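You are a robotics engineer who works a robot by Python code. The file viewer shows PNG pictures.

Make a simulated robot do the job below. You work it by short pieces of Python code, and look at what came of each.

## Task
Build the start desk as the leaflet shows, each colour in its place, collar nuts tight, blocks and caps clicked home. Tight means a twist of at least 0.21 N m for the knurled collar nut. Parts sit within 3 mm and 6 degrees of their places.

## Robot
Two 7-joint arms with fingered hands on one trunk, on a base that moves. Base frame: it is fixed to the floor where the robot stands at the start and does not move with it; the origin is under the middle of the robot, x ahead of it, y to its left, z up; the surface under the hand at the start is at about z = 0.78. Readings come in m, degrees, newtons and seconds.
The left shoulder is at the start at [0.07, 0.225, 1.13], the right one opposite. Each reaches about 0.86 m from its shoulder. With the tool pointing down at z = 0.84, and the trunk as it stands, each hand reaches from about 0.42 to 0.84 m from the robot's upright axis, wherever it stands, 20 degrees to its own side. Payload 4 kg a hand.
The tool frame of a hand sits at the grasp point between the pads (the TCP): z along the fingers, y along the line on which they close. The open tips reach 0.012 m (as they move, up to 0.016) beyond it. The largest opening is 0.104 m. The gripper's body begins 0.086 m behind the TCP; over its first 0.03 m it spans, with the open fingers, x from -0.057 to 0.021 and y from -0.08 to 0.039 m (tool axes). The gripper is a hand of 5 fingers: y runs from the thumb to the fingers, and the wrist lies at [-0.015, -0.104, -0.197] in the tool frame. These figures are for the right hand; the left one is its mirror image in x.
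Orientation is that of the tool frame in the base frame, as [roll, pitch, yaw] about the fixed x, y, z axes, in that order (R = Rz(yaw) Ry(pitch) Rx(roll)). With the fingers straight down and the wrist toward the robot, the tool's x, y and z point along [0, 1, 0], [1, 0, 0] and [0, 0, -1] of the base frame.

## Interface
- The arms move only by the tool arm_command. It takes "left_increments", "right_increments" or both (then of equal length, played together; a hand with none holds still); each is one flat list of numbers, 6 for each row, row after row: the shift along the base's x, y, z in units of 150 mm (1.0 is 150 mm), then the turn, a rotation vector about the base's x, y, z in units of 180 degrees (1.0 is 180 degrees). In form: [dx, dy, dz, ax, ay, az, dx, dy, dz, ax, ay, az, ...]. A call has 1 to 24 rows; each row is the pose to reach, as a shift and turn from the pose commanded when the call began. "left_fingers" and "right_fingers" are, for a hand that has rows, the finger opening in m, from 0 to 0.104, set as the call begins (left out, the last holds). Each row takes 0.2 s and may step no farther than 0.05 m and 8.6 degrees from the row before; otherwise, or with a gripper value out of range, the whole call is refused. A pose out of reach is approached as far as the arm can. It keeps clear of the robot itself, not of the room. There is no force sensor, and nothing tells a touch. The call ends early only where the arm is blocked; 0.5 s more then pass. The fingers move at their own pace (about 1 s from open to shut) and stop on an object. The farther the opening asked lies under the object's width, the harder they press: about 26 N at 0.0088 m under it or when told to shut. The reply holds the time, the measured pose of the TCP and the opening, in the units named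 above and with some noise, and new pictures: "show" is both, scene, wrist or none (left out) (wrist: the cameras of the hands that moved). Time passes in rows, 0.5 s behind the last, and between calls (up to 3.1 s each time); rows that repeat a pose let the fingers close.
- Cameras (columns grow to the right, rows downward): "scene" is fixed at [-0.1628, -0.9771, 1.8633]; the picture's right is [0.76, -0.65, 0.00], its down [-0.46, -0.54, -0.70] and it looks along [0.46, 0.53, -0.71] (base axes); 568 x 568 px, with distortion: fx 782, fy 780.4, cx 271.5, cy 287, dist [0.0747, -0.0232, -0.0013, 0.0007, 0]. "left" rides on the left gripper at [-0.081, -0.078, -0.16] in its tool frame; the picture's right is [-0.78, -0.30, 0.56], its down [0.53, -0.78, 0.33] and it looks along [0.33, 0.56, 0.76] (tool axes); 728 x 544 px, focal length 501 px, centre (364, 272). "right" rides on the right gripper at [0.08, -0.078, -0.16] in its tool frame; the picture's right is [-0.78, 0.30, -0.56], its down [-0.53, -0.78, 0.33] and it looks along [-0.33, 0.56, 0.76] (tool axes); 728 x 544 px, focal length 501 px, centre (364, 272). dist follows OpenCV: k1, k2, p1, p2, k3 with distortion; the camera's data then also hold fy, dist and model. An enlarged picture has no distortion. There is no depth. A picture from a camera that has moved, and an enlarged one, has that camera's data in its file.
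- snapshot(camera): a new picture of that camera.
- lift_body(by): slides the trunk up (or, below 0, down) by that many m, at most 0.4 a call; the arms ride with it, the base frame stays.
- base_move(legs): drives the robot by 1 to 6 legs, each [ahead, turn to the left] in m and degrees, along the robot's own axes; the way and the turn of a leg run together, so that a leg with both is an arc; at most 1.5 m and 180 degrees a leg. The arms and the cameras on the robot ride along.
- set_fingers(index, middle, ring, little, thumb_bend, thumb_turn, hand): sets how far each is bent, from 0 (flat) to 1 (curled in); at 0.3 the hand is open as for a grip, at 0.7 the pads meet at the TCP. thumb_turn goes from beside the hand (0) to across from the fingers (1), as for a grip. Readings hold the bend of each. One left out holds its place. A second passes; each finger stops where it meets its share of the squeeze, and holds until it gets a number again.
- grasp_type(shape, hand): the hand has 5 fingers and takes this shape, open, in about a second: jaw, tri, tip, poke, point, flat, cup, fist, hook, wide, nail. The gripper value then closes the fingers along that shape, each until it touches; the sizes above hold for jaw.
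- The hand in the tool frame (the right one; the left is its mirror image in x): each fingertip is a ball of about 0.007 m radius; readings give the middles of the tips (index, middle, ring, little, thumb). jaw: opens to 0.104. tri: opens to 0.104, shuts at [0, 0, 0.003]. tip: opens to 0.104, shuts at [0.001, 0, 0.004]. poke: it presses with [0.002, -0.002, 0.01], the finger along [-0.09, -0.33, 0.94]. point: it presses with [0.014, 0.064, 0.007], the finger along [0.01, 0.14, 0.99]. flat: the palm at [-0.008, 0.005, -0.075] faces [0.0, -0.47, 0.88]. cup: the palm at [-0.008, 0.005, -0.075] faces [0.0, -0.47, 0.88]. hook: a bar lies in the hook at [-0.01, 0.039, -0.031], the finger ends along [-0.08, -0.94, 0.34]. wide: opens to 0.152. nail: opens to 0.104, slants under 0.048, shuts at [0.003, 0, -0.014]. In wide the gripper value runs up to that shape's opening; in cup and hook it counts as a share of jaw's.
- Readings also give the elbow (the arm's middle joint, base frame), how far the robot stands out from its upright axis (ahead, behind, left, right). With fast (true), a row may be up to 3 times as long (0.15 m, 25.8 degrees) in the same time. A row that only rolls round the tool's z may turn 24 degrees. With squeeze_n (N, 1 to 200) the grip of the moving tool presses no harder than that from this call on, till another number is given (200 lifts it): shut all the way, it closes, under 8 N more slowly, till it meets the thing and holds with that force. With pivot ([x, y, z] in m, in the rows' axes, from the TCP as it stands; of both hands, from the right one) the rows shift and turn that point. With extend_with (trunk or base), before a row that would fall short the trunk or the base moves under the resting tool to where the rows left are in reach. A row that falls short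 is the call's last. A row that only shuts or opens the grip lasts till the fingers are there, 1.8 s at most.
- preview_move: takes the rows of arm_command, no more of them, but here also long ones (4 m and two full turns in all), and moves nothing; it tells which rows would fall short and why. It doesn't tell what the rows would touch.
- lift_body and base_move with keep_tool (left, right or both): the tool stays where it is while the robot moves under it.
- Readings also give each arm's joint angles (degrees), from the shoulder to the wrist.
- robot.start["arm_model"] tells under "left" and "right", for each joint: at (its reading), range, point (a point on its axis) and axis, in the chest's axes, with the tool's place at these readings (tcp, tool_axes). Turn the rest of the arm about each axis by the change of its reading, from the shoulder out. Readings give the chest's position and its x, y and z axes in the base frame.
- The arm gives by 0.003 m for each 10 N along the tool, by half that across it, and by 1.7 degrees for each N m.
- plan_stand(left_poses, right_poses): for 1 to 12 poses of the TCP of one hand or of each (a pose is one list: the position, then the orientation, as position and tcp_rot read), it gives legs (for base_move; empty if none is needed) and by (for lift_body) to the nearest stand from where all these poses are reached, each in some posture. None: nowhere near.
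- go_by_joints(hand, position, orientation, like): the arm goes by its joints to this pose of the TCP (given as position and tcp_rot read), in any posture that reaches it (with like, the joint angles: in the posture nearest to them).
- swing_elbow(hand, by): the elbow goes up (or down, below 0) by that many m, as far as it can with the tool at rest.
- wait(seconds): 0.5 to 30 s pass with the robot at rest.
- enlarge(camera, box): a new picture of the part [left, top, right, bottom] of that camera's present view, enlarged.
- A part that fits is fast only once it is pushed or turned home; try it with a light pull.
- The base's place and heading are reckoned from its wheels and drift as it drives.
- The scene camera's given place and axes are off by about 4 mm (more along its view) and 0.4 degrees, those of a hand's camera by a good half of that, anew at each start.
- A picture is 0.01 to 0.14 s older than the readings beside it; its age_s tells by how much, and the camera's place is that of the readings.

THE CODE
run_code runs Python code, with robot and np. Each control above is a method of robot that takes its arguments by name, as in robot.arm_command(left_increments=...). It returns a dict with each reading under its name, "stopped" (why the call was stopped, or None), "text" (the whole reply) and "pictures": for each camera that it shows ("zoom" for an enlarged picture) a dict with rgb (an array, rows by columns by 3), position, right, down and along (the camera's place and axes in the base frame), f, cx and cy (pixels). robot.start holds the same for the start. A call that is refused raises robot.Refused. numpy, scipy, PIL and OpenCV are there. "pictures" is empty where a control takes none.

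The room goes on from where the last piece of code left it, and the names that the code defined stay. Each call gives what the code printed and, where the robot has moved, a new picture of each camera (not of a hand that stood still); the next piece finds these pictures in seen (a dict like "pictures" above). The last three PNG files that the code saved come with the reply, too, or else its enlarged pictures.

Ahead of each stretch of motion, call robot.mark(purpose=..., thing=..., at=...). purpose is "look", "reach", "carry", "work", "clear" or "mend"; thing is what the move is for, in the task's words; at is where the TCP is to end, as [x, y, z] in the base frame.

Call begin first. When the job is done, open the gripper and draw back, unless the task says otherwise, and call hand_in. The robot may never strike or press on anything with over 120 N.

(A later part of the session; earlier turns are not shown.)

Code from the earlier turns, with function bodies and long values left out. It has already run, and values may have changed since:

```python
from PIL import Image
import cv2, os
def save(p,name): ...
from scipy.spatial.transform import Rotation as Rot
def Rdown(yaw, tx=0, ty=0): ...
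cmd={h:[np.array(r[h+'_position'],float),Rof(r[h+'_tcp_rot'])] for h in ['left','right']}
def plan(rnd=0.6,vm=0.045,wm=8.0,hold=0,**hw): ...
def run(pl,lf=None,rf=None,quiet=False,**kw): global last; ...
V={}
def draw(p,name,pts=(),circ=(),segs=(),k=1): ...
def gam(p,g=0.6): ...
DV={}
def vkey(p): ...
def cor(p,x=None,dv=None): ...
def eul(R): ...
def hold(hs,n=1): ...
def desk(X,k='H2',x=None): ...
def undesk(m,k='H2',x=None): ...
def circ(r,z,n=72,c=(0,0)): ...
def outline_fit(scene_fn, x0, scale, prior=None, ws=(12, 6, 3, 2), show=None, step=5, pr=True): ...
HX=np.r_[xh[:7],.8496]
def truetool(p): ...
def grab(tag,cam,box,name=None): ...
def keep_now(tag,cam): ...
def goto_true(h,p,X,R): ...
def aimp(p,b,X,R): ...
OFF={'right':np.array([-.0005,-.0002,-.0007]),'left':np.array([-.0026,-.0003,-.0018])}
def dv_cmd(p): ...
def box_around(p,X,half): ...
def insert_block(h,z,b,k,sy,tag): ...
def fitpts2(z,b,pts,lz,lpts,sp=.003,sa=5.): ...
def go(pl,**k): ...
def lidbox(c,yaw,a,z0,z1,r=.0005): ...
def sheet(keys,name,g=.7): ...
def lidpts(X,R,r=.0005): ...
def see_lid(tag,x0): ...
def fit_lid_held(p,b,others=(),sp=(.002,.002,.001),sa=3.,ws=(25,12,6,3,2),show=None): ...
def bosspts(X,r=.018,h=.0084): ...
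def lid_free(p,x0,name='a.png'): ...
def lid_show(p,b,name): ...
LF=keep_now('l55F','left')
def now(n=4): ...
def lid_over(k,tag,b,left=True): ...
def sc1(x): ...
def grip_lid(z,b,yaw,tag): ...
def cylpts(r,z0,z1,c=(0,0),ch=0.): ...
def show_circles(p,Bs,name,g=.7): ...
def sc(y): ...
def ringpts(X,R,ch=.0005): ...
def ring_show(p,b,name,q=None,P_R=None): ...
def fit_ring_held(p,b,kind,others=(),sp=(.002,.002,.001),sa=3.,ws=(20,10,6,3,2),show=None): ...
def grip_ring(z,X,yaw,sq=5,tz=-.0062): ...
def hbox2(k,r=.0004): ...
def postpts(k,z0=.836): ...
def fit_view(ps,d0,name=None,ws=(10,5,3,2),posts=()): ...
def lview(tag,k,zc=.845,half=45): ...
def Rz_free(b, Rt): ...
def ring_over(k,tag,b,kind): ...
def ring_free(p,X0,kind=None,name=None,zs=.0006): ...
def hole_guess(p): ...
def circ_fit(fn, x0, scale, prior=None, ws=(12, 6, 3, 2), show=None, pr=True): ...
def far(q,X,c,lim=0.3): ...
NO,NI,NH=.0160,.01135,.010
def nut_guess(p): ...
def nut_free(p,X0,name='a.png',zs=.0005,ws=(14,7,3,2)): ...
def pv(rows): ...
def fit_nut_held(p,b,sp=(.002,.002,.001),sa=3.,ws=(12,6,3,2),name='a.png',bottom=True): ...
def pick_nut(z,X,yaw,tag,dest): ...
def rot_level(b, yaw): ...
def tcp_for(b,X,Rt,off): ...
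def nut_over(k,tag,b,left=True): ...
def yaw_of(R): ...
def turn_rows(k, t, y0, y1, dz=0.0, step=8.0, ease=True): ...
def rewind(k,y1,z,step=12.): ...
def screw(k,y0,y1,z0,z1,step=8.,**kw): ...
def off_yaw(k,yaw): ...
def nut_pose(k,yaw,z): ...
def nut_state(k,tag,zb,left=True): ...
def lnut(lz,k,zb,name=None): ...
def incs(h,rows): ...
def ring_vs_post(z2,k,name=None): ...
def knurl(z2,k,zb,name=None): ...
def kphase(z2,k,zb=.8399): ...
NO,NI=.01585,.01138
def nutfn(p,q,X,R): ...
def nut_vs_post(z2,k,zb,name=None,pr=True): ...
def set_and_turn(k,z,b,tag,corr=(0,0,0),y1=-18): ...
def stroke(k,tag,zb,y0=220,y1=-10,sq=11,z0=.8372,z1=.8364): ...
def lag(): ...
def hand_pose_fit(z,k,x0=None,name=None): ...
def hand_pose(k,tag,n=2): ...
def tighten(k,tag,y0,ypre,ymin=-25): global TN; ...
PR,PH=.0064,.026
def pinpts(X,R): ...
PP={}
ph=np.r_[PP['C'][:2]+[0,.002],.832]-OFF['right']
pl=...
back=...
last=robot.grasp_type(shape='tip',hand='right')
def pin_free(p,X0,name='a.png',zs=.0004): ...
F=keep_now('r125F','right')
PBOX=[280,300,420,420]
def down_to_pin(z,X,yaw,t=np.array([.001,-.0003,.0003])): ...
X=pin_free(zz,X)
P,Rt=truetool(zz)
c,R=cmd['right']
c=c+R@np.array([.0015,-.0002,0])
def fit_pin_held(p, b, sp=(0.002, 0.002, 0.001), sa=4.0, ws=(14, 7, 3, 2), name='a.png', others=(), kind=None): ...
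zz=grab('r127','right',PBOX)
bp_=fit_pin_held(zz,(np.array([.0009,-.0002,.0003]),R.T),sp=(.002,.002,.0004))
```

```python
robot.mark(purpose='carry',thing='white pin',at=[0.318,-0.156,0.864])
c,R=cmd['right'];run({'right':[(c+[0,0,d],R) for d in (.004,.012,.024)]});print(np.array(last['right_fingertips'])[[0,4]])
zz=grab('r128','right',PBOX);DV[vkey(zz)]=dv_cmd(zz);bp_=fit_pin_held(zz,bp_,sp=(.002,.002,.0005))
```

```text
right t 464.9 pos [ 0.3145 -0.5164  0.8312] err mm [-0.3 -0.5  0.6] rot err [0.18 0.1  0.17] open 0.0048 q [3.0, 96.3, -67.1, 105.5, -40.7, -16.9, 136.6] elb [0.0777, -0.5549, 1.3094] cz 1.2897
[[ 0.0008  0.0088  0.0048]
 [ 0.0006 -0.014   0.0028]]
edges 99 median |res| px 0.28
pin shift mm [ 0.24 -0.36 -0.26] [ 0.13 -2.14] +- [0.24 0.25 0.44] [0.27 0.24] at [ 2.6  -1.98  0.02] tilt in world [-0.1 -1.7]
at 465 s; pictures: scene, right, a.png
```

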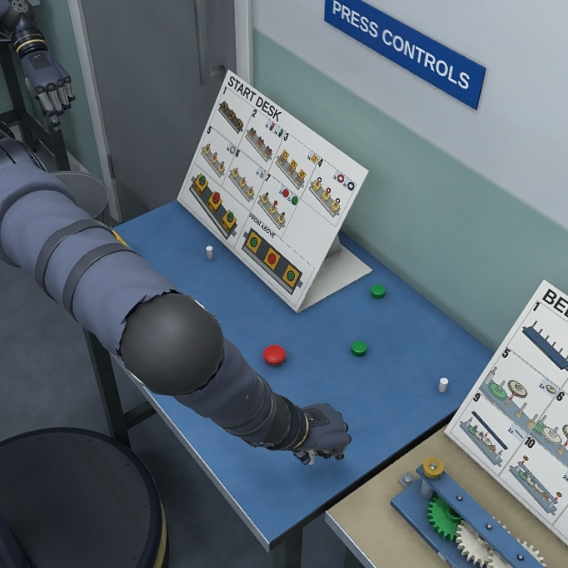

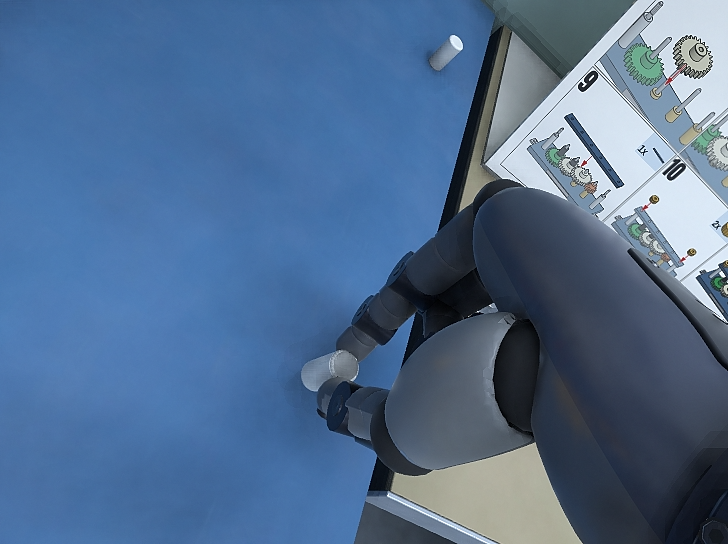

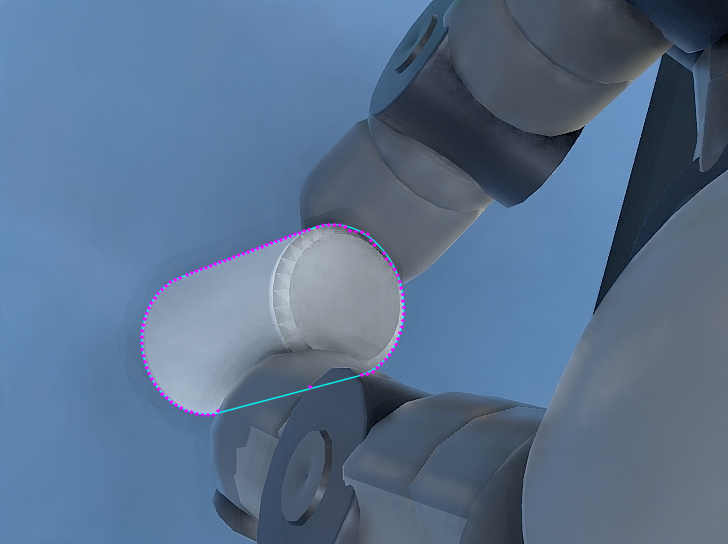

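```python
Ra=rot_level(bp_,20);pa=tcp_for(bp_,undesk([0,0,.882],'H3'),Ra,np.array([-.0008,-.0015,-.0003]));print(pa,eul(Ra))
c,R=cmd['right']
pl=plan(right=[(c+[0,.03,.04],R),(np.array([.32,-.32,.895]),Rdown(5)),(pa+[0,-.03,.014],Ra),(pa+[0,0,.007],Ra,.02),(pa,Ra,.012)],rnd=.6,vm=.04)
go(pl)
def pin_over(k,tag,b):
    z=grab(tag,'right',[150,220,560,530]);DV[vkey(z)]=dv_cmd(z)
    z2=grab(tag+'z','right',[240,300,420,430]);DV[vkey(z2)]=dv_cmd(z2)
    b=fit_pin_held(z2,b,ws=(8,4,2),sp=(.001,.001,.0004),sa=2.,name='d.png')
    x=fit_view([z],dv_cmd(z),'d.png',ws=(16,8,4,2));DV[vkey(z2)]=dv_cmd(z2)+x
    P,Rt=truetool(z2);XT=P+Rt@b[0];RL=Rt@b[1];XB=XT-RL@[0,0,PH];print('right cam: pin top',(desk(XT,k)*1000).round(2),'bottom',(desk(XB,k)*1000).round(2))
    Bs=[B@RL.T+XB for B in (circ(PR,.001),circ(PR,PH-.001))]+[np.array([undesk(m,k) for m in circ(r,zz_)]) for r,zz_ in ((.0071,HX[7]),(NO,.8501))]
    show_circles(z2,Bs,'a.png');lz=lview('l'+tag,k,.865);show_circles(lz,Bs,'b.png')
    b2=fit_pin_held(z2,b,ws=(10,5,3,2),sp=(.001,.001,.001),sa=2.,others=(lz,),name='d.png');XT=P+Rt@b2[0];XB=XT-Rt@b2[1]@[0,0,PH];print('both: pin top',(desk(XT,k)*1000).round(2),'bottom',(desk(XB,k)*1000).round(2))
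    show_circles(lz,[B@(Rt@b2[1]).T+XB for B in (circ(PR,.001),circ(PR,PH-.001))]+Bs[2:],'c.png')
    return z2,b2
zz,bp2=pin_over('H3','r129',bp_)
```

```text
[ 0.3213 -0.1566  0.8823] [-178.2   -0.2  110. ]
right t 467.8 pos [ 0.3218 -0.156   0.8823] err mm [0.5 0.6 0. ] rot err [ 0.29 -0.07 -0.3 ] open 0.0048 q [6.1, 55.1, -54.1, 138.4, 7.2, -68.2, 52.4] elb [0.1014, -0.4853, 1.0894] cz 1.2904
edges 98 median |res| px 0.32
pin shift mm [ 0.46 -0.1   0.01] [-0.92 -0.11] +- [0.2  0.22 0.37] [0.26 0.25] at [ 3.06 -2.08  0.03] tilt in world [-0.8 -0.2]
edges 163 median |res| px 0.33
view mm [ 0.42 -1.    1.09] [ 0.2  -0.02 -0.01] +- [0.35 0.32 0.34]
right cam: pin top [  0.42   0.73 882.69] bottom [  0.66   0.53 856.69]
edges 310 median |res| px 0.23
view mm [0.63 0.16 0.45] [0.15 0.04 0.08] +- [0.29 0.37 0.55]
edges 208 median |res| px 0.51
pin shift mm [-1.02  1.16  2.24] [0.51 0.59] +- [0.07 0.07 0.06] [0.24 0.22] at [ 2.04 -0.92  2.27] tilt in world [-0.1  0.3]
both: pin top [  1.82   0.25 880.41] bottom [  1.72   0.13 854.41]
at 468 s; pictures: scene, right, b.png, d.png, c.png
```

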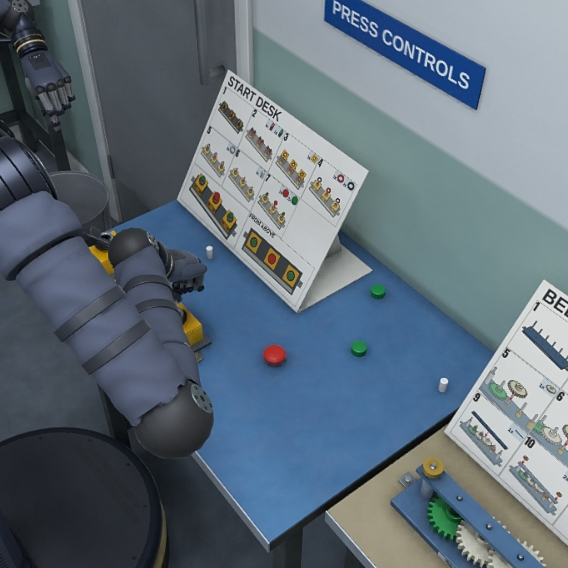

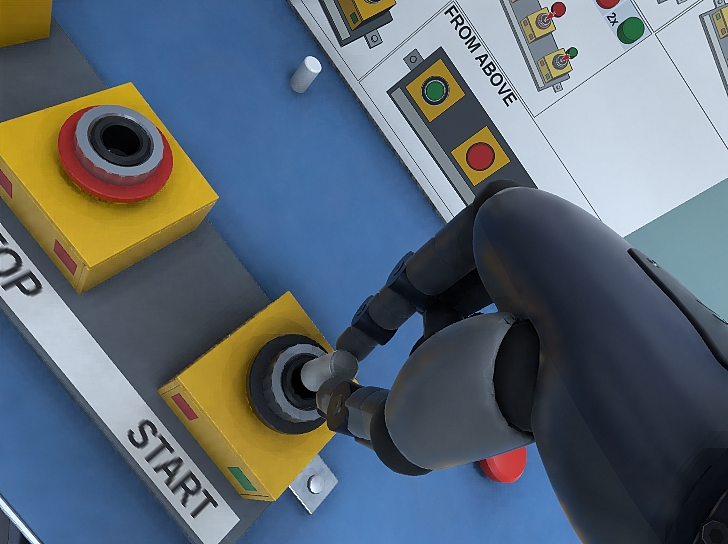

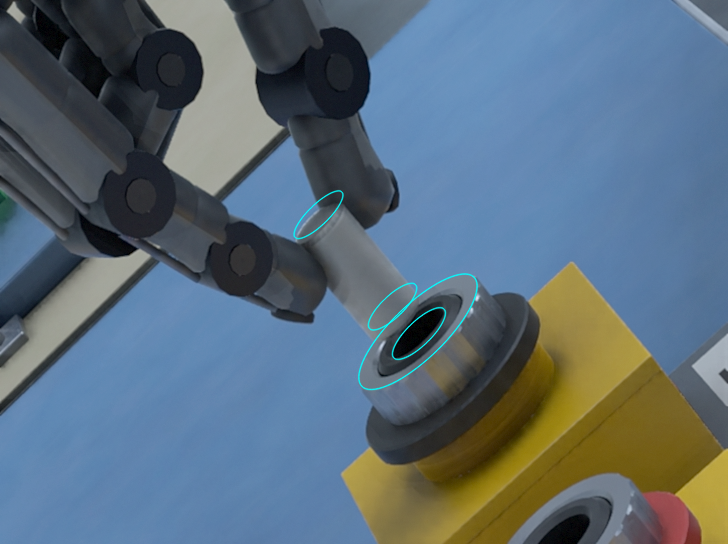

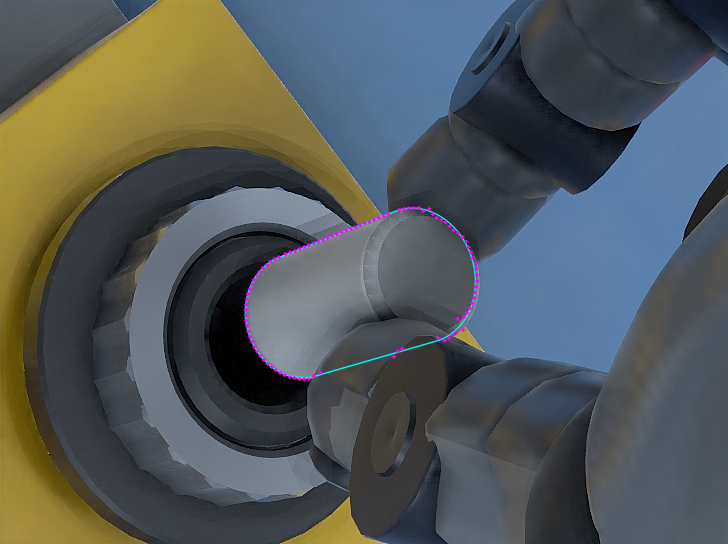

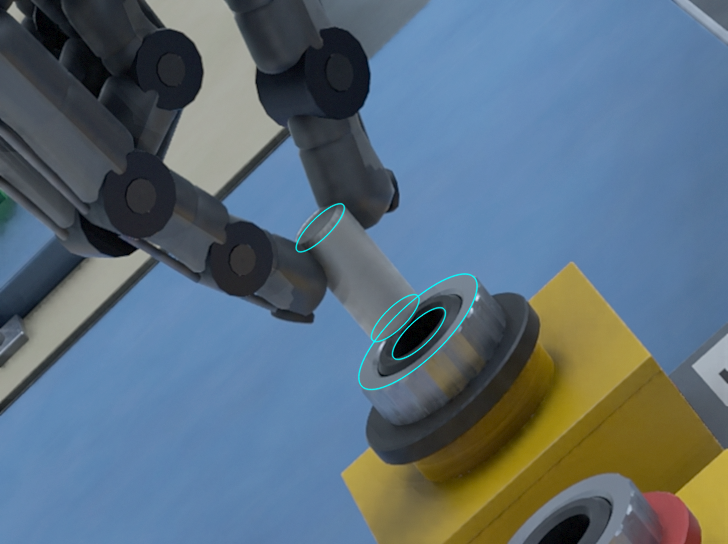

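```python
def reg_nut(z2,k,name=None,free_z=False):
    d0=DV[vkey(z2)].copy();X=undesk([0,0,.84015],k);Q=undesk([0,0,HX[7]],k)
    def fn(y):
        q=cor(z2,None,d0+np.r_[y,0,0,0]);A=circ(NO,NH)+X;B=circ(NI,NH-.0008)+X;C=circ(.0071,0)+Q
        return [(z2,q,A,~far(q,A,X[:2],.3),None,1),(z2,q,B,~far(q,B,X[:2],0.),None,1),(z2,q,C,~far(q,C,X[:2],0.),None,1)]
    y,sd=circ_fit(fn,[0,0,0],[1e-3]*3,prior=lambda y:y/np.array([.002,.002,.0005])*.6,ws=(8,4,2),show={name:z2} if name else None);print('registered by',(y*1000).round(2));DV[vkey(z2)]=d0+np.r_[y,0,0,0]
reg_nut(zz,'H3','a.png');lz=V['lr129']
P,Rt=truetool(zz);b2=fit_pin_held(zz,bp2,ws=(8,5,3,2),sp=(.002,.002,.002),sa=2.,others=(lz,),name='d.png');XT=P+Rt@b2[0];XB=XT-Rt@b2[1]@[0,0,PH];print('both: pin top',(desk(XT,'H3')*1000).round(2),'bottom',(desk(XB,'H3')*1000).round(2))
im=cv2.resize(gam(lz,.6)['rgb'][170:420,260:520],None,fx=2.4,fy=2.4,interpolation=cv2.INTER_CUBIC);Image.fromarray(im).save('b.png')
```

```text
edges 110 median |res| px 1.43
registered by [ 0.39  0.1  -0.08]
edges 204 median |res| px 0.77
pin shift mm [ 0.35 -0.35 -0.17] [-0.67 -0.48] +- [0.08 0.07 0.07] [0.27 0.23] at [ 2.39 -1.27  2.1 ] tilt in world [-0.8 -0.1]
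both: pin top [  1.75   0.56 880.51] bottom [  1.98   0.27 854.52]
at 468 s; pictures: a.png, d.png, b.png
```

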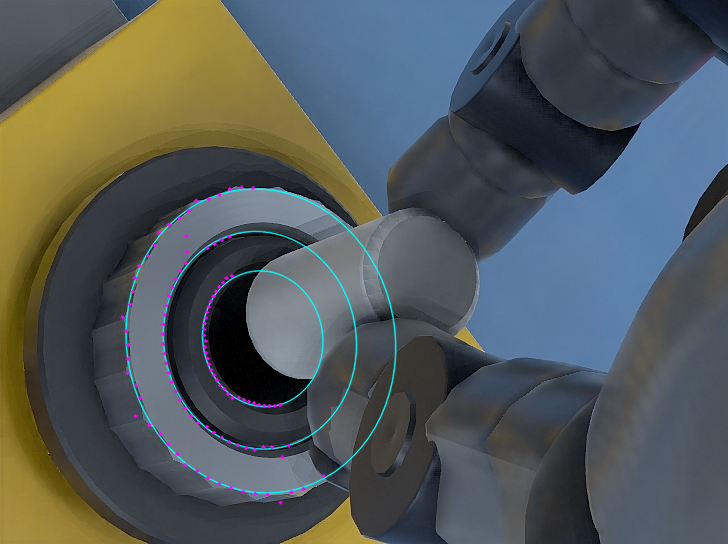

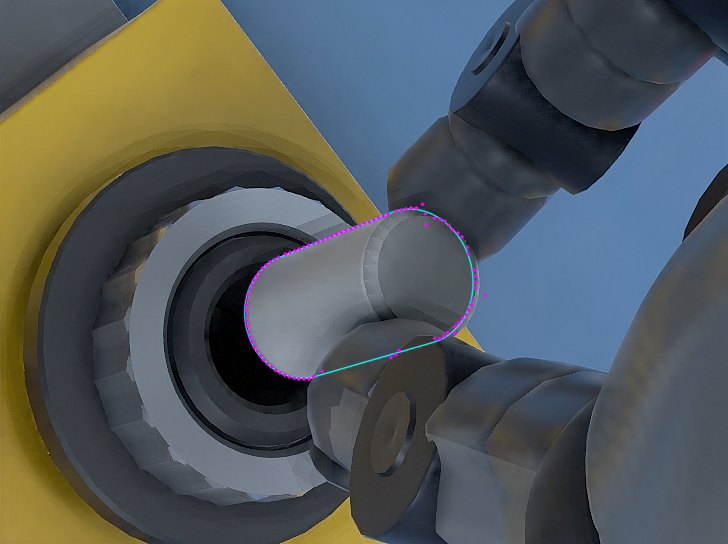

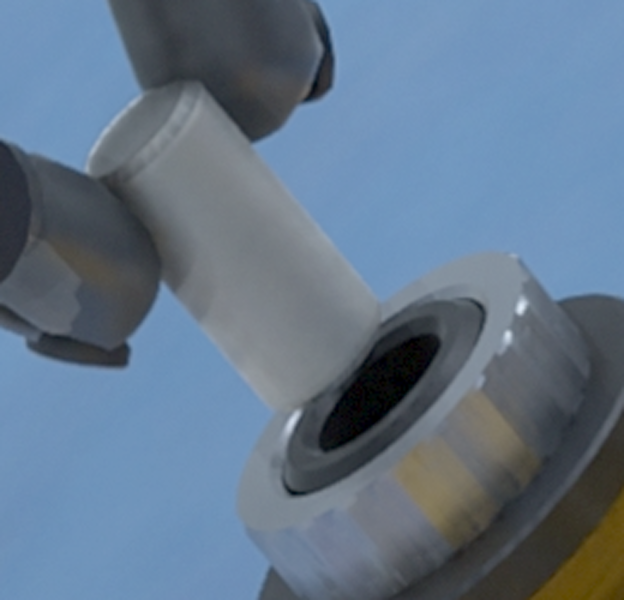

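```python
def insert_pin(z,b,k,tag):
    P,Rt=truetool(z);dz=(P+Rt@b[0])[2]-P[2]
    pa,Ra=aimp(z,b,undesk([0,0,.8663+dz],k),Rz_free(b,Rt));c,R=cmd['right'];h=c[2]-pa[2];print('down',h)
    go(plan(right=[(pa+[0,0,h-.001],Ra,.003),(pa+[0,0,.007],Ra,.003),(pa,Ra,.004)],rnd=.3));print(np.array(last['right_fingertips'])[[0,4]])
    save(gam(grab('l'+tag,'left',box_around(LF,undesk([0,0,.855],k),45)),.6),'a.png');save(gam(grab(tag,'right',[240,300,420,430]),.6),'b.png')
insert_pin(zz,b2,'H3','r130')
```

```text
down 0.016294531475419705
right t 469.4 pos [ 0.3199 -0.1561  0.8669] err mm [0.4 1.  0.9] rot err [-0.07 -0.21 -0.3 ] open 0.0048 q [4.7, 54.9, -54.5, 136.0, 5.9, -65.2, 52.7] elb [0.0966, -0.4862, 1.0887] cz 1.2904
[[ 0.0008  0.0088  0.0048]
 [-0.0003 -0.0129  0.0033]]
at 469 s; pictures: scene, right, a.png, b.png
```

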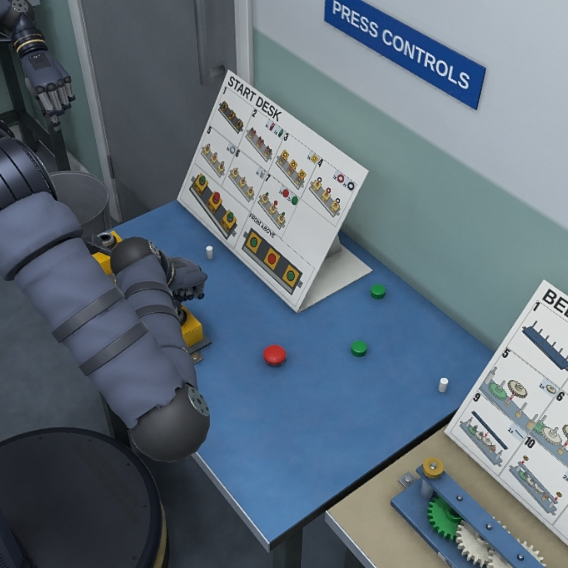

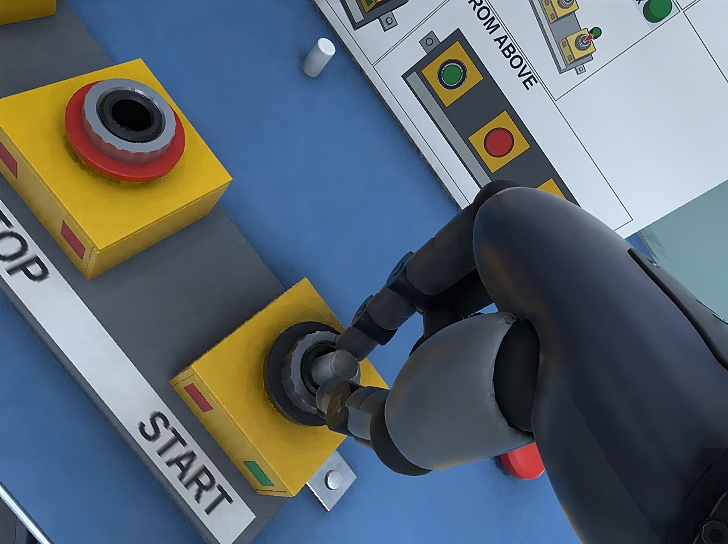

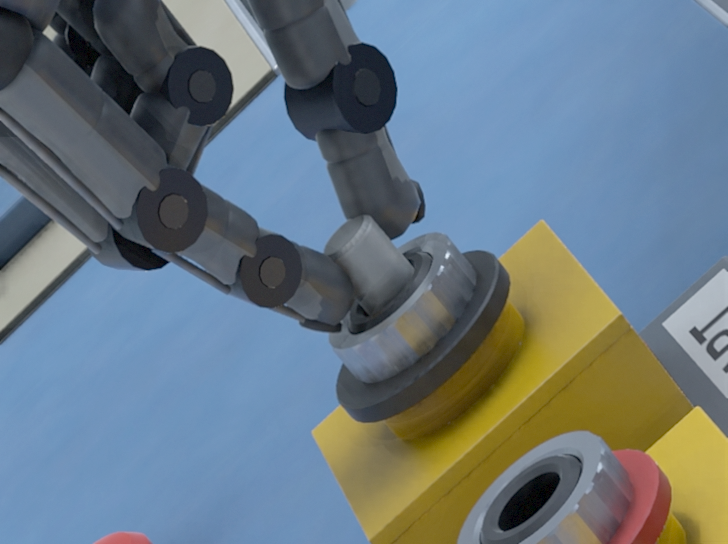

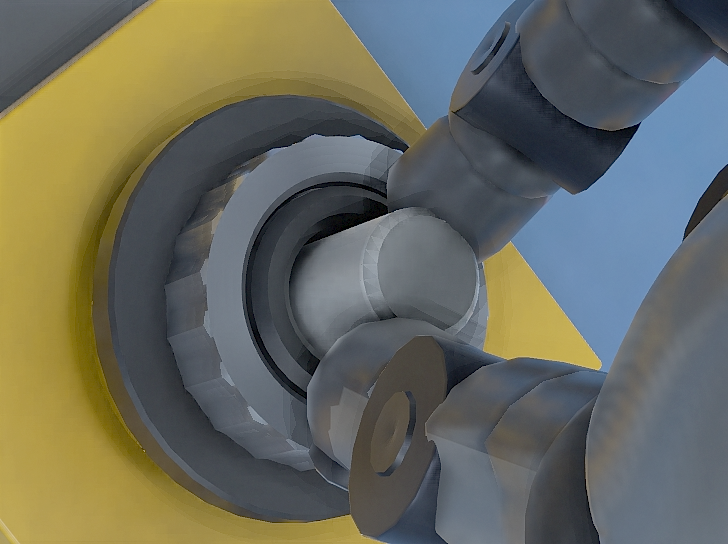

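```python
robot.mark(purpose='clear',thing='white pin',at=[0.319,-0.157,0.89])
run(hold(['right'],1),rf=.030)
save(gam(grab('l131','left',box_around(LF,undesk([0,0,.855],'H3'),45)),.6),'a.png');save(gam(grab('r131','right',[240,300,420,430]),.6),'b.png')
```

```text
right t 470.9 pos [ 0.3199 -0.1563  0.867 ] err mm [0.4 0.8 1. ] rot err [-0.07 -0.21 -0.3 ] open 0.0297 q [4.7, 54.9, -54.5, 136.0, 5.9, -65.2, 52.7] elb [0.0966, -0.4862, 1.0887] cz 1.2904
at 471 s; pictures: scene, right, a.png, b.png
```

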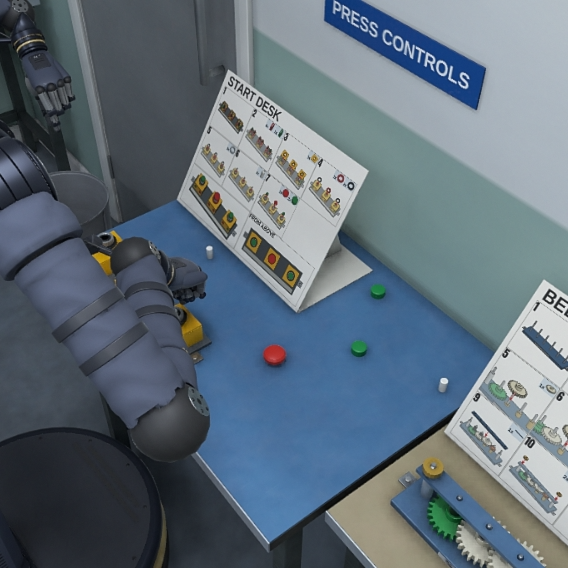

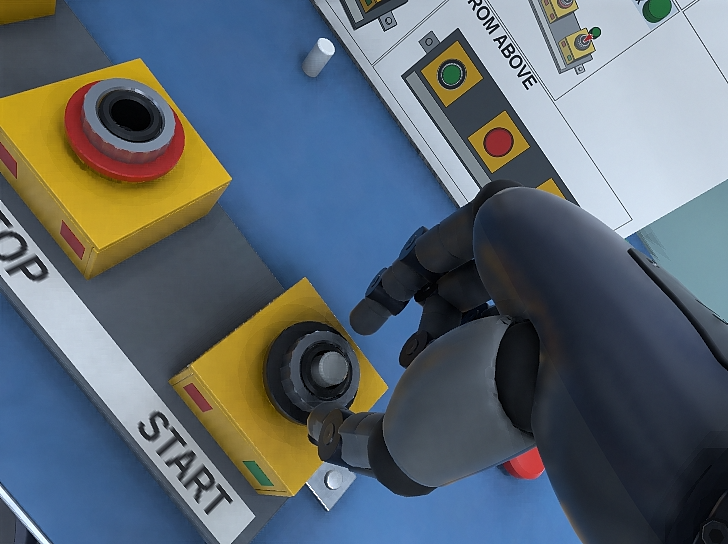

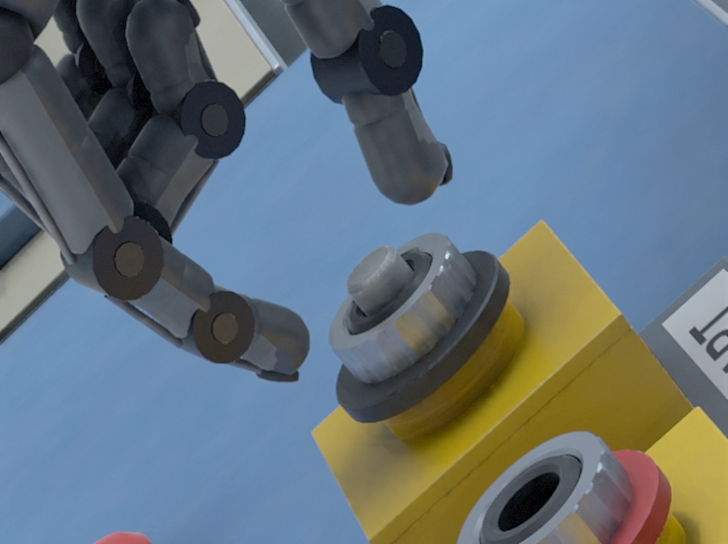

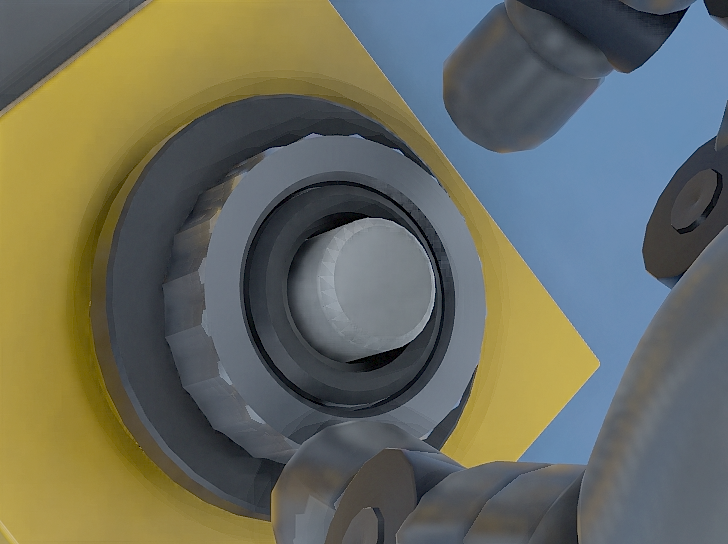

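```python
p=V['r128'];F=V['r125F'];DV[vkey(F)]=dv_cmd(F);S=keep_now('s131','scene')
E=[np.array([.534,-.605,.78]),np.array([.68,-.617,1.04])]
draw(gam(cor(F),.7),'a.png',segs=[(E[0],E[0]+(E[1]-E[0])*.55)]);z=grab('s131z','scene',[400,270,568,438]);draw(cor(z),'b.png',segs=[(E[0],E[1])])
c,R=cmd['right']
Rt=Rdown(12,ty=-15);ph=np.r_[PP['A'][:2],.806]-Rt@np.array([0,0,.026])*[0,0,1]-OFF['right']
pl=plan(right=[(c+[0,0,.020],R,.02),(np.array([.37,-.26,.89]),Rdown(18,ty=-5)),(np.array([.53,-.47,.87]),Rt),(ph+[0,0,.014],Rt,.025),(ph,Rt,.02)],rnd=.5)
Rb=Rdown(20,ty=-15)
back=[(ph+[0,0,-.026],Rt),(ph+[-.01,.01,.04],Rt),(np.array([.40,-.30,.895]),Rb),(undesk([0,0,.885],'H2'),Rb),(undesk([0,0,.865],'H2'),Rb)]
print(len(pl['right']),pv(pl['right']+back).split('\n')[0])
```

```text
16 every row is in reach
at 471 s; pictures: scene, a.png, b.png
```

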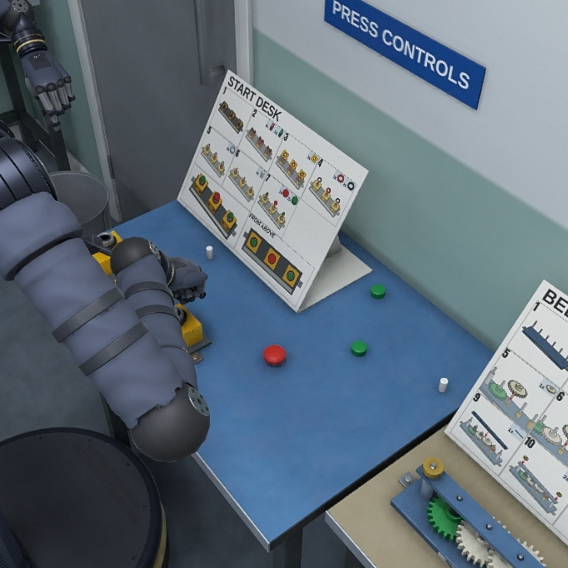

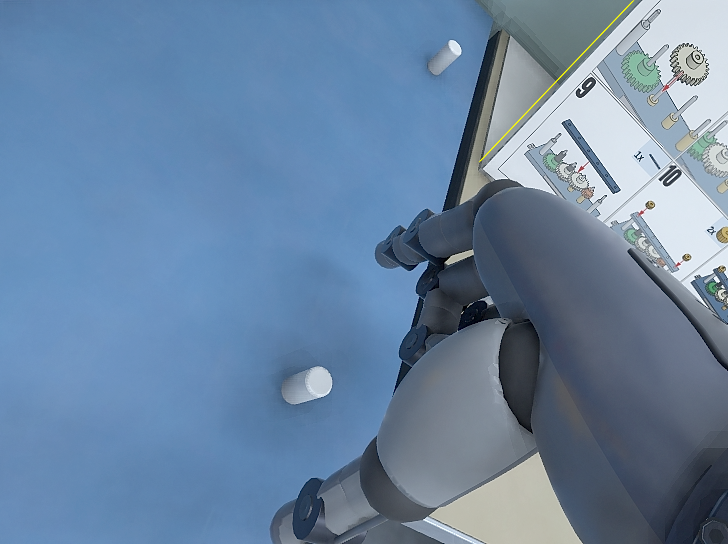

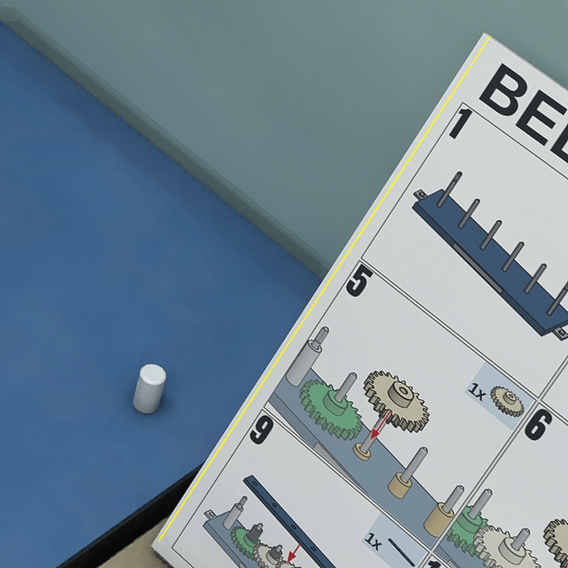

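```python
for r in pl['right']:print(r[0].round(3),end=' ')
robot.mark(purpose='reach',thing='white pin',at=[0.592,-0.547,0.806])
go(pl)
F=keep_now('r132F','right');zz=grab('r132','right',box_around(F,PP['A']+[0,0,.013],55));DV[vkey(zz)]=dv_cmd(zz)
def pin_size(p,X0,z0=.7795):
    x,sd=outline_fit(lambda x:[(p,cor(p),cylpts(x[2],z0,z0+x[3],x[:2],.001),0,None,1)],np.r_[X0[:2],PR,PH],[1e-3]*4,ws=(10,5,3,2),show={'b.png':p});print('size fit',x)
X=pin_free(zz,PP['A']+[0,.001,-.0005]);pin_size(zz,X);pin_size(V['r126'],[.3141,-.5152])
```

```text
[ 0.32  -0.158  0.875] [ 0.329 -0.176  0.886] [ 0.346 -0.212  0.888] [ 0.366 -0.25   0.889] [ 0.389 -0.285  0.887] [ 0.415 -0.32   0.884] [ 0.441 -0.353  0.881] [ 0.467 -0.387  0.878] [ 0.493 -0.421  0.875] [ 0.518 -0.454  0.871] [ 0.538 -0.48   0.867] [ 0.553 -0.498  0.861] [ 0.568 -0.516  0.856] [ 0.582 -0.533  0.85 ] [ 0.592 -0.545  0.84 ] [ 0.593 -0.547  0.832] right t 474.5 pos [ 0.5938 -0.5466  0.8314] err mm [ 0.8 -0.  -0.4] rot err [ 0.29  0.06 -0.2 ] open 0.0296 q [37.2, 56.6, -51.6, 58.2, 68.6, -29.8, -19.3] elb [0.1978, -0.4911, 1.141] cz 1.29
edges 47 median |res| px 0.19
pin [ 0.5928 -0.5455  0.7797] [0.24 0.24 0.37] top in tool [ 7.75  0.51 24.26]
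edges 140 median |res| px 0.16
size fit [ 0.5929 -0.5457  0.0065  0.0258]
edges 128 median |res| px 0.13
size fit [ 0.3143 -0.5154  0.0064  0.0258]
at 475 s; pictures: scene, right, a.png, b.png
```

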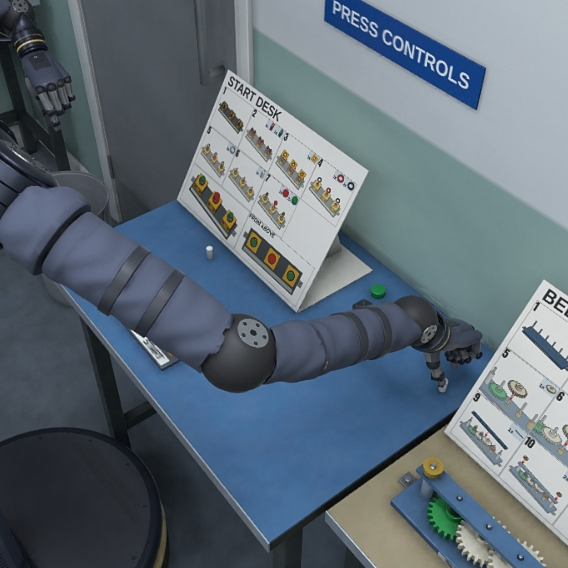

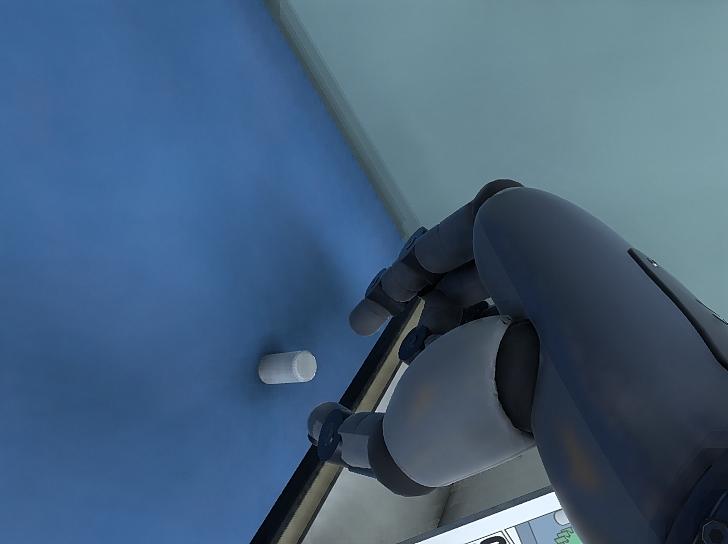

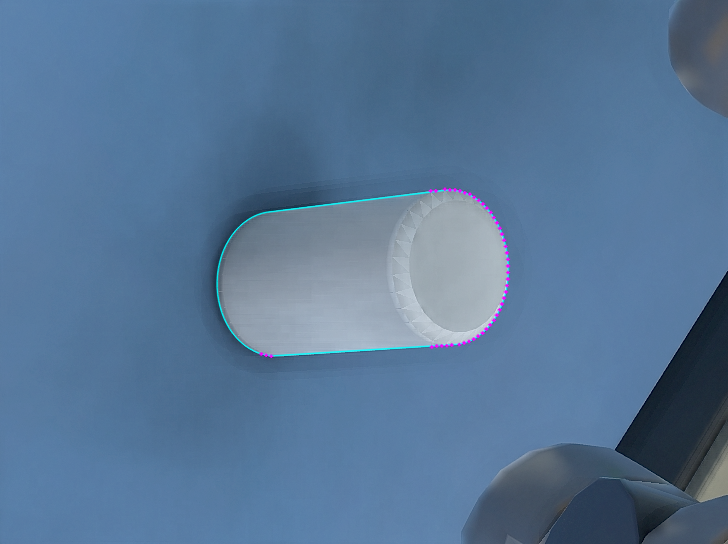

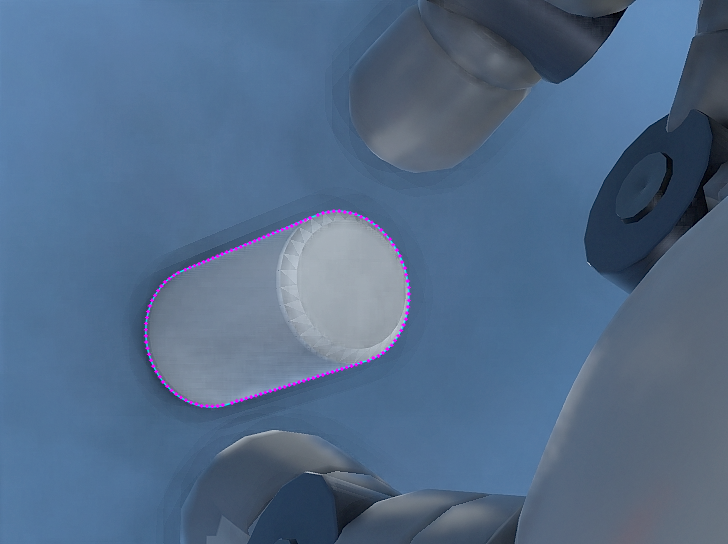

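```python
PR=.0065;TM=np.array([.0007,-.0007,.004])
def down_to_pin(z,X,Rt,tag):
    pa,Ra_=goto_true('right',z,X+[0,0,PH-.0045]-Rt@TM,Rt)
    go(plan(right=[(pa+[0,0,.016],Ra_,.008),(pa,Ra_,.006)],rnd=.4));print(np.array(last['right_fingertips'])[[0,4]])
    z=grab(tag,'right',PBOX);DV[vkey(z)]=dv_cmd(z)
    x,sd=outline_fit(lambda x:[(z,cor(z),pinpts(x,np.eye(3)),0,None,1)],X,[1e-3]*3,prior=lambda x:[(x[2]-X[2])/.0005*.6],ws=(20,10,5,3,2),show={'a.png':z})
    P,Rt=truetool(z);e=x+[0,0,PH-.0045]-P-Rt@TM;print('pin',x,'off the pinch (tool) mm',(Rt.T@e*1000).round(2));return z,x,e
zz,X,e=down_to_pin(zz,np.array([.5929,-.5457,.7795]),Rdown(12,ty=-15),'r133')
```

```text
right t 476.0 pos [ 0.5939 -0.5444  0.8041] err mm [-0.1  0.6 -1.6] rot err [ 0.25  0.09 -0.39] open 0.0296 q [36.7, 53.0, -51.6, 52.8, 70.2, -27.2, -23.3] elb [0.2045, -0.4799, 1.1286] cz 1.29
[[ 0.      0.022   0.0036]
 [-0.0001 -0.0244  0.0031]]
edges 147 median |res| px 0.14
pin [ 0.593  -0.5467  0.779 ] off the pinch (tool) mm [-0.86 -0.15  0.76]
at 476 s; pictures: scene, right, a.png
```

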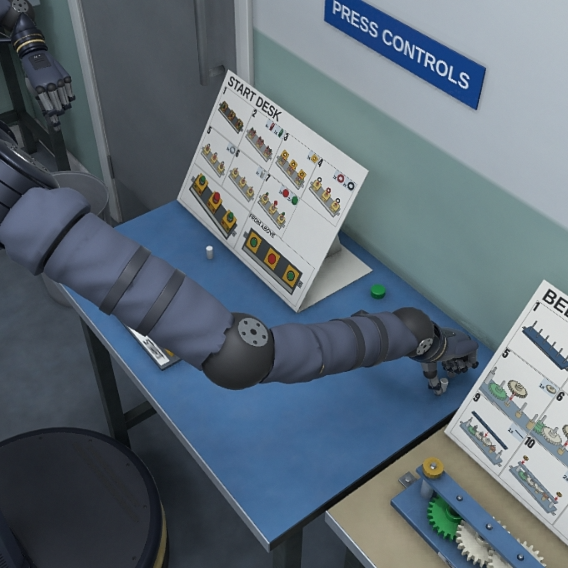

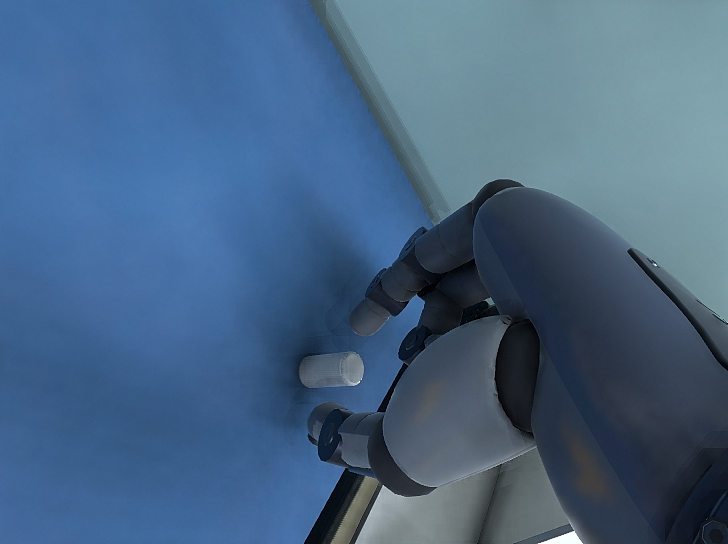

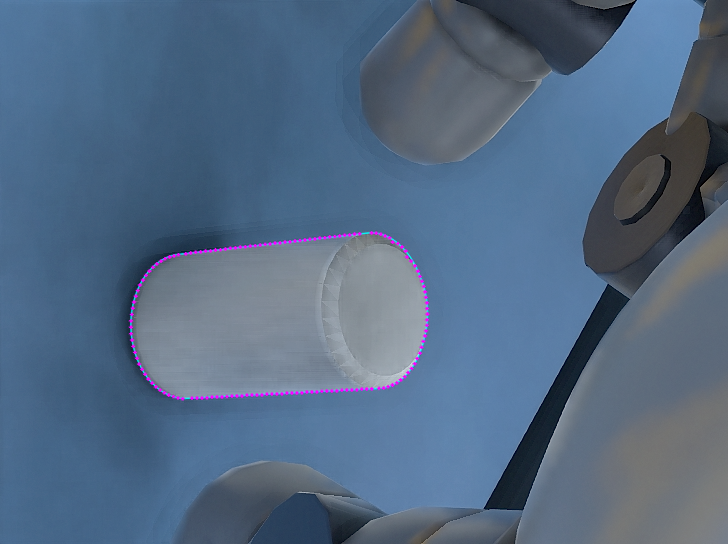

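```python
def grip_pin(z,X,k,tag):
    P,Rt=truetool(z);b=(Rt.T@(X+[0,0,PH]-P),Rt.T)
    run(hold(['right'],1),rf=0.,squeeze_n=5,quiet=True);print(np.array(last['right_fingertips'])[[0,4]])
    robot.mark(purpose='carry',thing='white pin',at=[float(v) for v in undesk([0,0,.866],k).round(3)])
    c,R=cmd['right'];run({'right':[(c+[0,0,d],R) for d in (.004,.012,.024)]});print(np.array(last['right_fingertips'])[[0,4]])
    z=grab(tag,'right',PBOX);DV[vkey(z)]=dv_cmd(z);return z,fit_pin_held(z,b,sp=(.002,.002,.0005),ws=(20,10,5,3,2))
zz,bp_=grip_pin(zz,X,'H2','r134')
```

```text
[[ 0.0005  0.0116  0.0044]
 [ 0.0001 -0.011   0.0029]]
right t 478.6 pos [ 0.5938 -0.5437  0.8297] err mm [-0.2  1.3 -0. ] rot err [ 0.27 -0.01 -0.47] open 0.0045 q [36.9, 56.1, -51.2, 58.2, 67.4, -29.7, -18.6] elb [0.1982, -0.4892, 1.14] cz 1.29
[[ 0.0005  0.0116  0.0044]
 [-0.0002 -0.0112  0.004 ]]
edges 124 median |res| px 0.14
pin shift mm [ 0.63  3.01 -0.07] [-1.84  6.26] +- [0.24 0.25 0.4 ] [0.3  0.41] at [-0.69  2.17  0.34] tilt in world [-1.9  6.2]
at 479 s; pictures: scene, right, a.png
```

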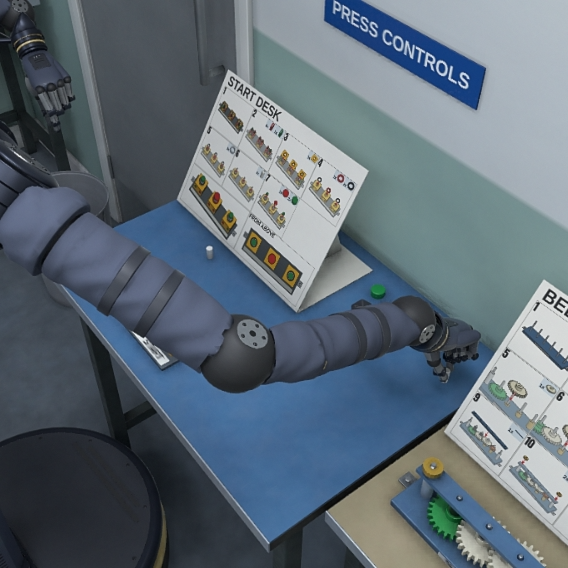

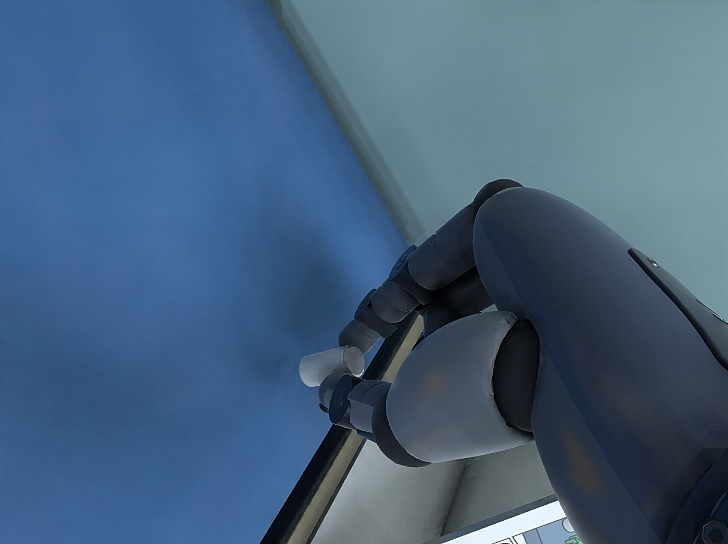

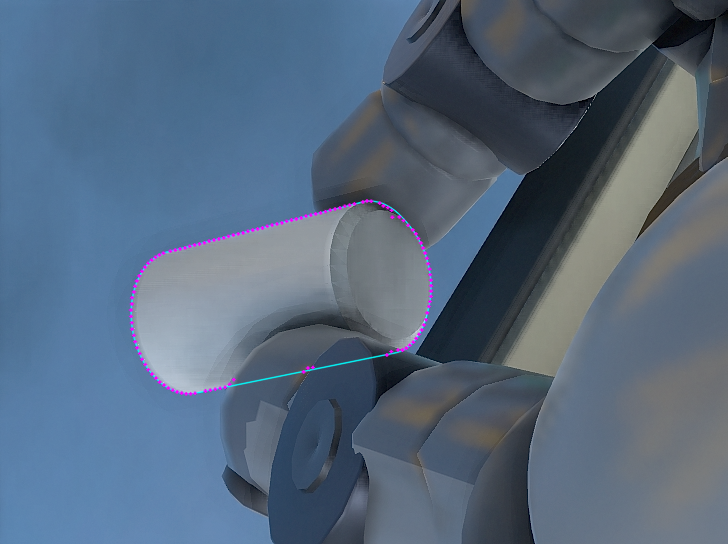

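```python
def level_near(b,Rt):
    R=Rt@b[1];a=np.cross(R[:,2],[0,0,1]);return Rot.from_rotvec(a/np.linalg.norm(a)*np.arcsin(np.linalg.norm(a))).as_matrix()@Rt
Ra=level_near(bp_,Rdown(25,ty=-15));pa=tcp_for(bp_,undesk([0,0,.882],'H2'),Ra,np.array([-.0003,-.0012,-.0003]));print(pa,eul(Ra))
c,R=cmd['right']
pl=plan(right=[(c+[-.03,.03,.04],R),(np.array([.41,-.31,.897]),None),(np.array([.35,-.11,.897]),Ra),(pa+[.002,-.012,.012],Ra),(pa+[0,0,.006],Ra,.02),(pa,Ra,.012)],rnd=.6,vm=.045)
for r in pl['right']:print(r[0].round(3),end=' ')
go(pl)
def pin_over(k,tag,b):
    z=grab(tag,'right',[150,220,560,530]);DV[vkey(z)]=dv_cmd(z)
    z2=grab(tag+'z','right',[240,300,420,430]);DV[vkey(z2)]=dv_cmd(z2)
    b=fit_pin_held(z2,b,ws=(8,4,2),sp=(.001,.001,.0004),sa=2.,name='d.png')
    x=fit_view([z],dv_cmd(z),'d.png',ws=(16,8,4,2));DV[vkey(z2)]=dv_cmd(z2)+x;reg_nut(z2,k,'a.png')
    P,Rt=truetool(z2);XT=P+Rt@b[0];RL=Rt@b[1];XB=XT-RL@[0,0,PH];print('right cam: pin top',(desk(XT,k)*1000).round(2),'bottom',(desk(XB,k)*1000).round(2))
    Bs=[np.array([undesk(m,k) for m in circ(r,zz_)]) for r,zz_ in ((.0071,HX[7]),(NO,.8501))]
    lz=lview('l'+tag,k,.865)
    b2=fit_pin_held(z2,b,ws=(12,6,3,2),sp=(.0015,.0015,.0015),sa=2.,others=(lz,),name='b.png');XT=P+Rt@b2[0];XB=XT-Rt@b2[1]@[0,0,PH];print('both: pin top',(desk(XT,k)*1000).round(2),'bottom',(desk(XB,k)*1000).round(2))
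    show_circles(lz,[B@(Rt@b2[1]).T+XB for B in (circ(PR,.001),circ(PR,PH-.001))]+Bs,'c.png')
    return z2,b2
zz,b2=pin_over('H2','r135',bp_)
```

```text
[ 0.324  -0.0307  0.8822] [173.3  14.3 113.3]
[ 0.583 -0.534  0.844] [ 0.561 -0.51   0.865] [ 0.536 -0.478  0.874] [ 0.51  -0.443  0.879] [ 0.483 -0.408  0.884] [ 0.457 -0.372  0.889] [ 0.431 -0.338  0.893] [ 0.41  -0.3    0.896] [ 0.395 -0.259  0.897] [ 0.382 -0.217  0.897] [ 0.369 -0.175  0.897] [ 0.357 -0.133  0.897] [ 0.343 -0.091  0.896] [ 0.331 -0.054  0.893] [ 0.325 -0.034  0.887] [ 0.324 -0.031  0.882] right t 482.3 pos [ 0.3239 -0.0299  0.8819] err mm [-0.1  0.8 -0.3] rot err [ 0.18 -0.09  0.05] open 0.0048 q [10.0, 25.0, -72.1, 129.4, -24.2, -88.5, 43.4] elb [0.1304, -0.348, 0.9869] cz 1.2899
edges 117 median |res| px 0.16
pin shift mm [ 0.49 -0.35  0.17] [ 0.73 -1.54] +- [0.21 0.22 0.34] [0.29 0.37] at [-0.21  1.82  0.51] tilt in world [ 0.8 -1.6]
edges 180 median |res| px 0.13
view mm [-1.1  -0.84 -0.44] [ 0.16 -0.04 -0.07] +- [0.28 0.15 0.18]
edges 115 median |res| px 0.73
registered by [ 0.9  -0.32 -0.61]
right cam: pin top [ -0.87   0.04 880.23] bottom [ -0.27   0.67 854.24]
edges 383 median |res| px 0.27
view mm [ 0.51 -0.17  0.16] [ 0.13 -0.01  0.07] +- [0.31 0.31 0.54]
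edges 232 median |res| px 0.5
pin shift mm [ 0.45 -0.47 -0.71] [-0.41 -0.59] +- [0.06 0.06 0.06] [0.21 0.25] at [ 0.24  1.35 -0.2 ] tilt in world [ 0.5 -2.2]
both: pin top [ -1.62   0.32 880.75] bottom [ -0.72   0.84 854.77]
at 482 s; pictures: scene, right, a.png, b.png, c.png
```

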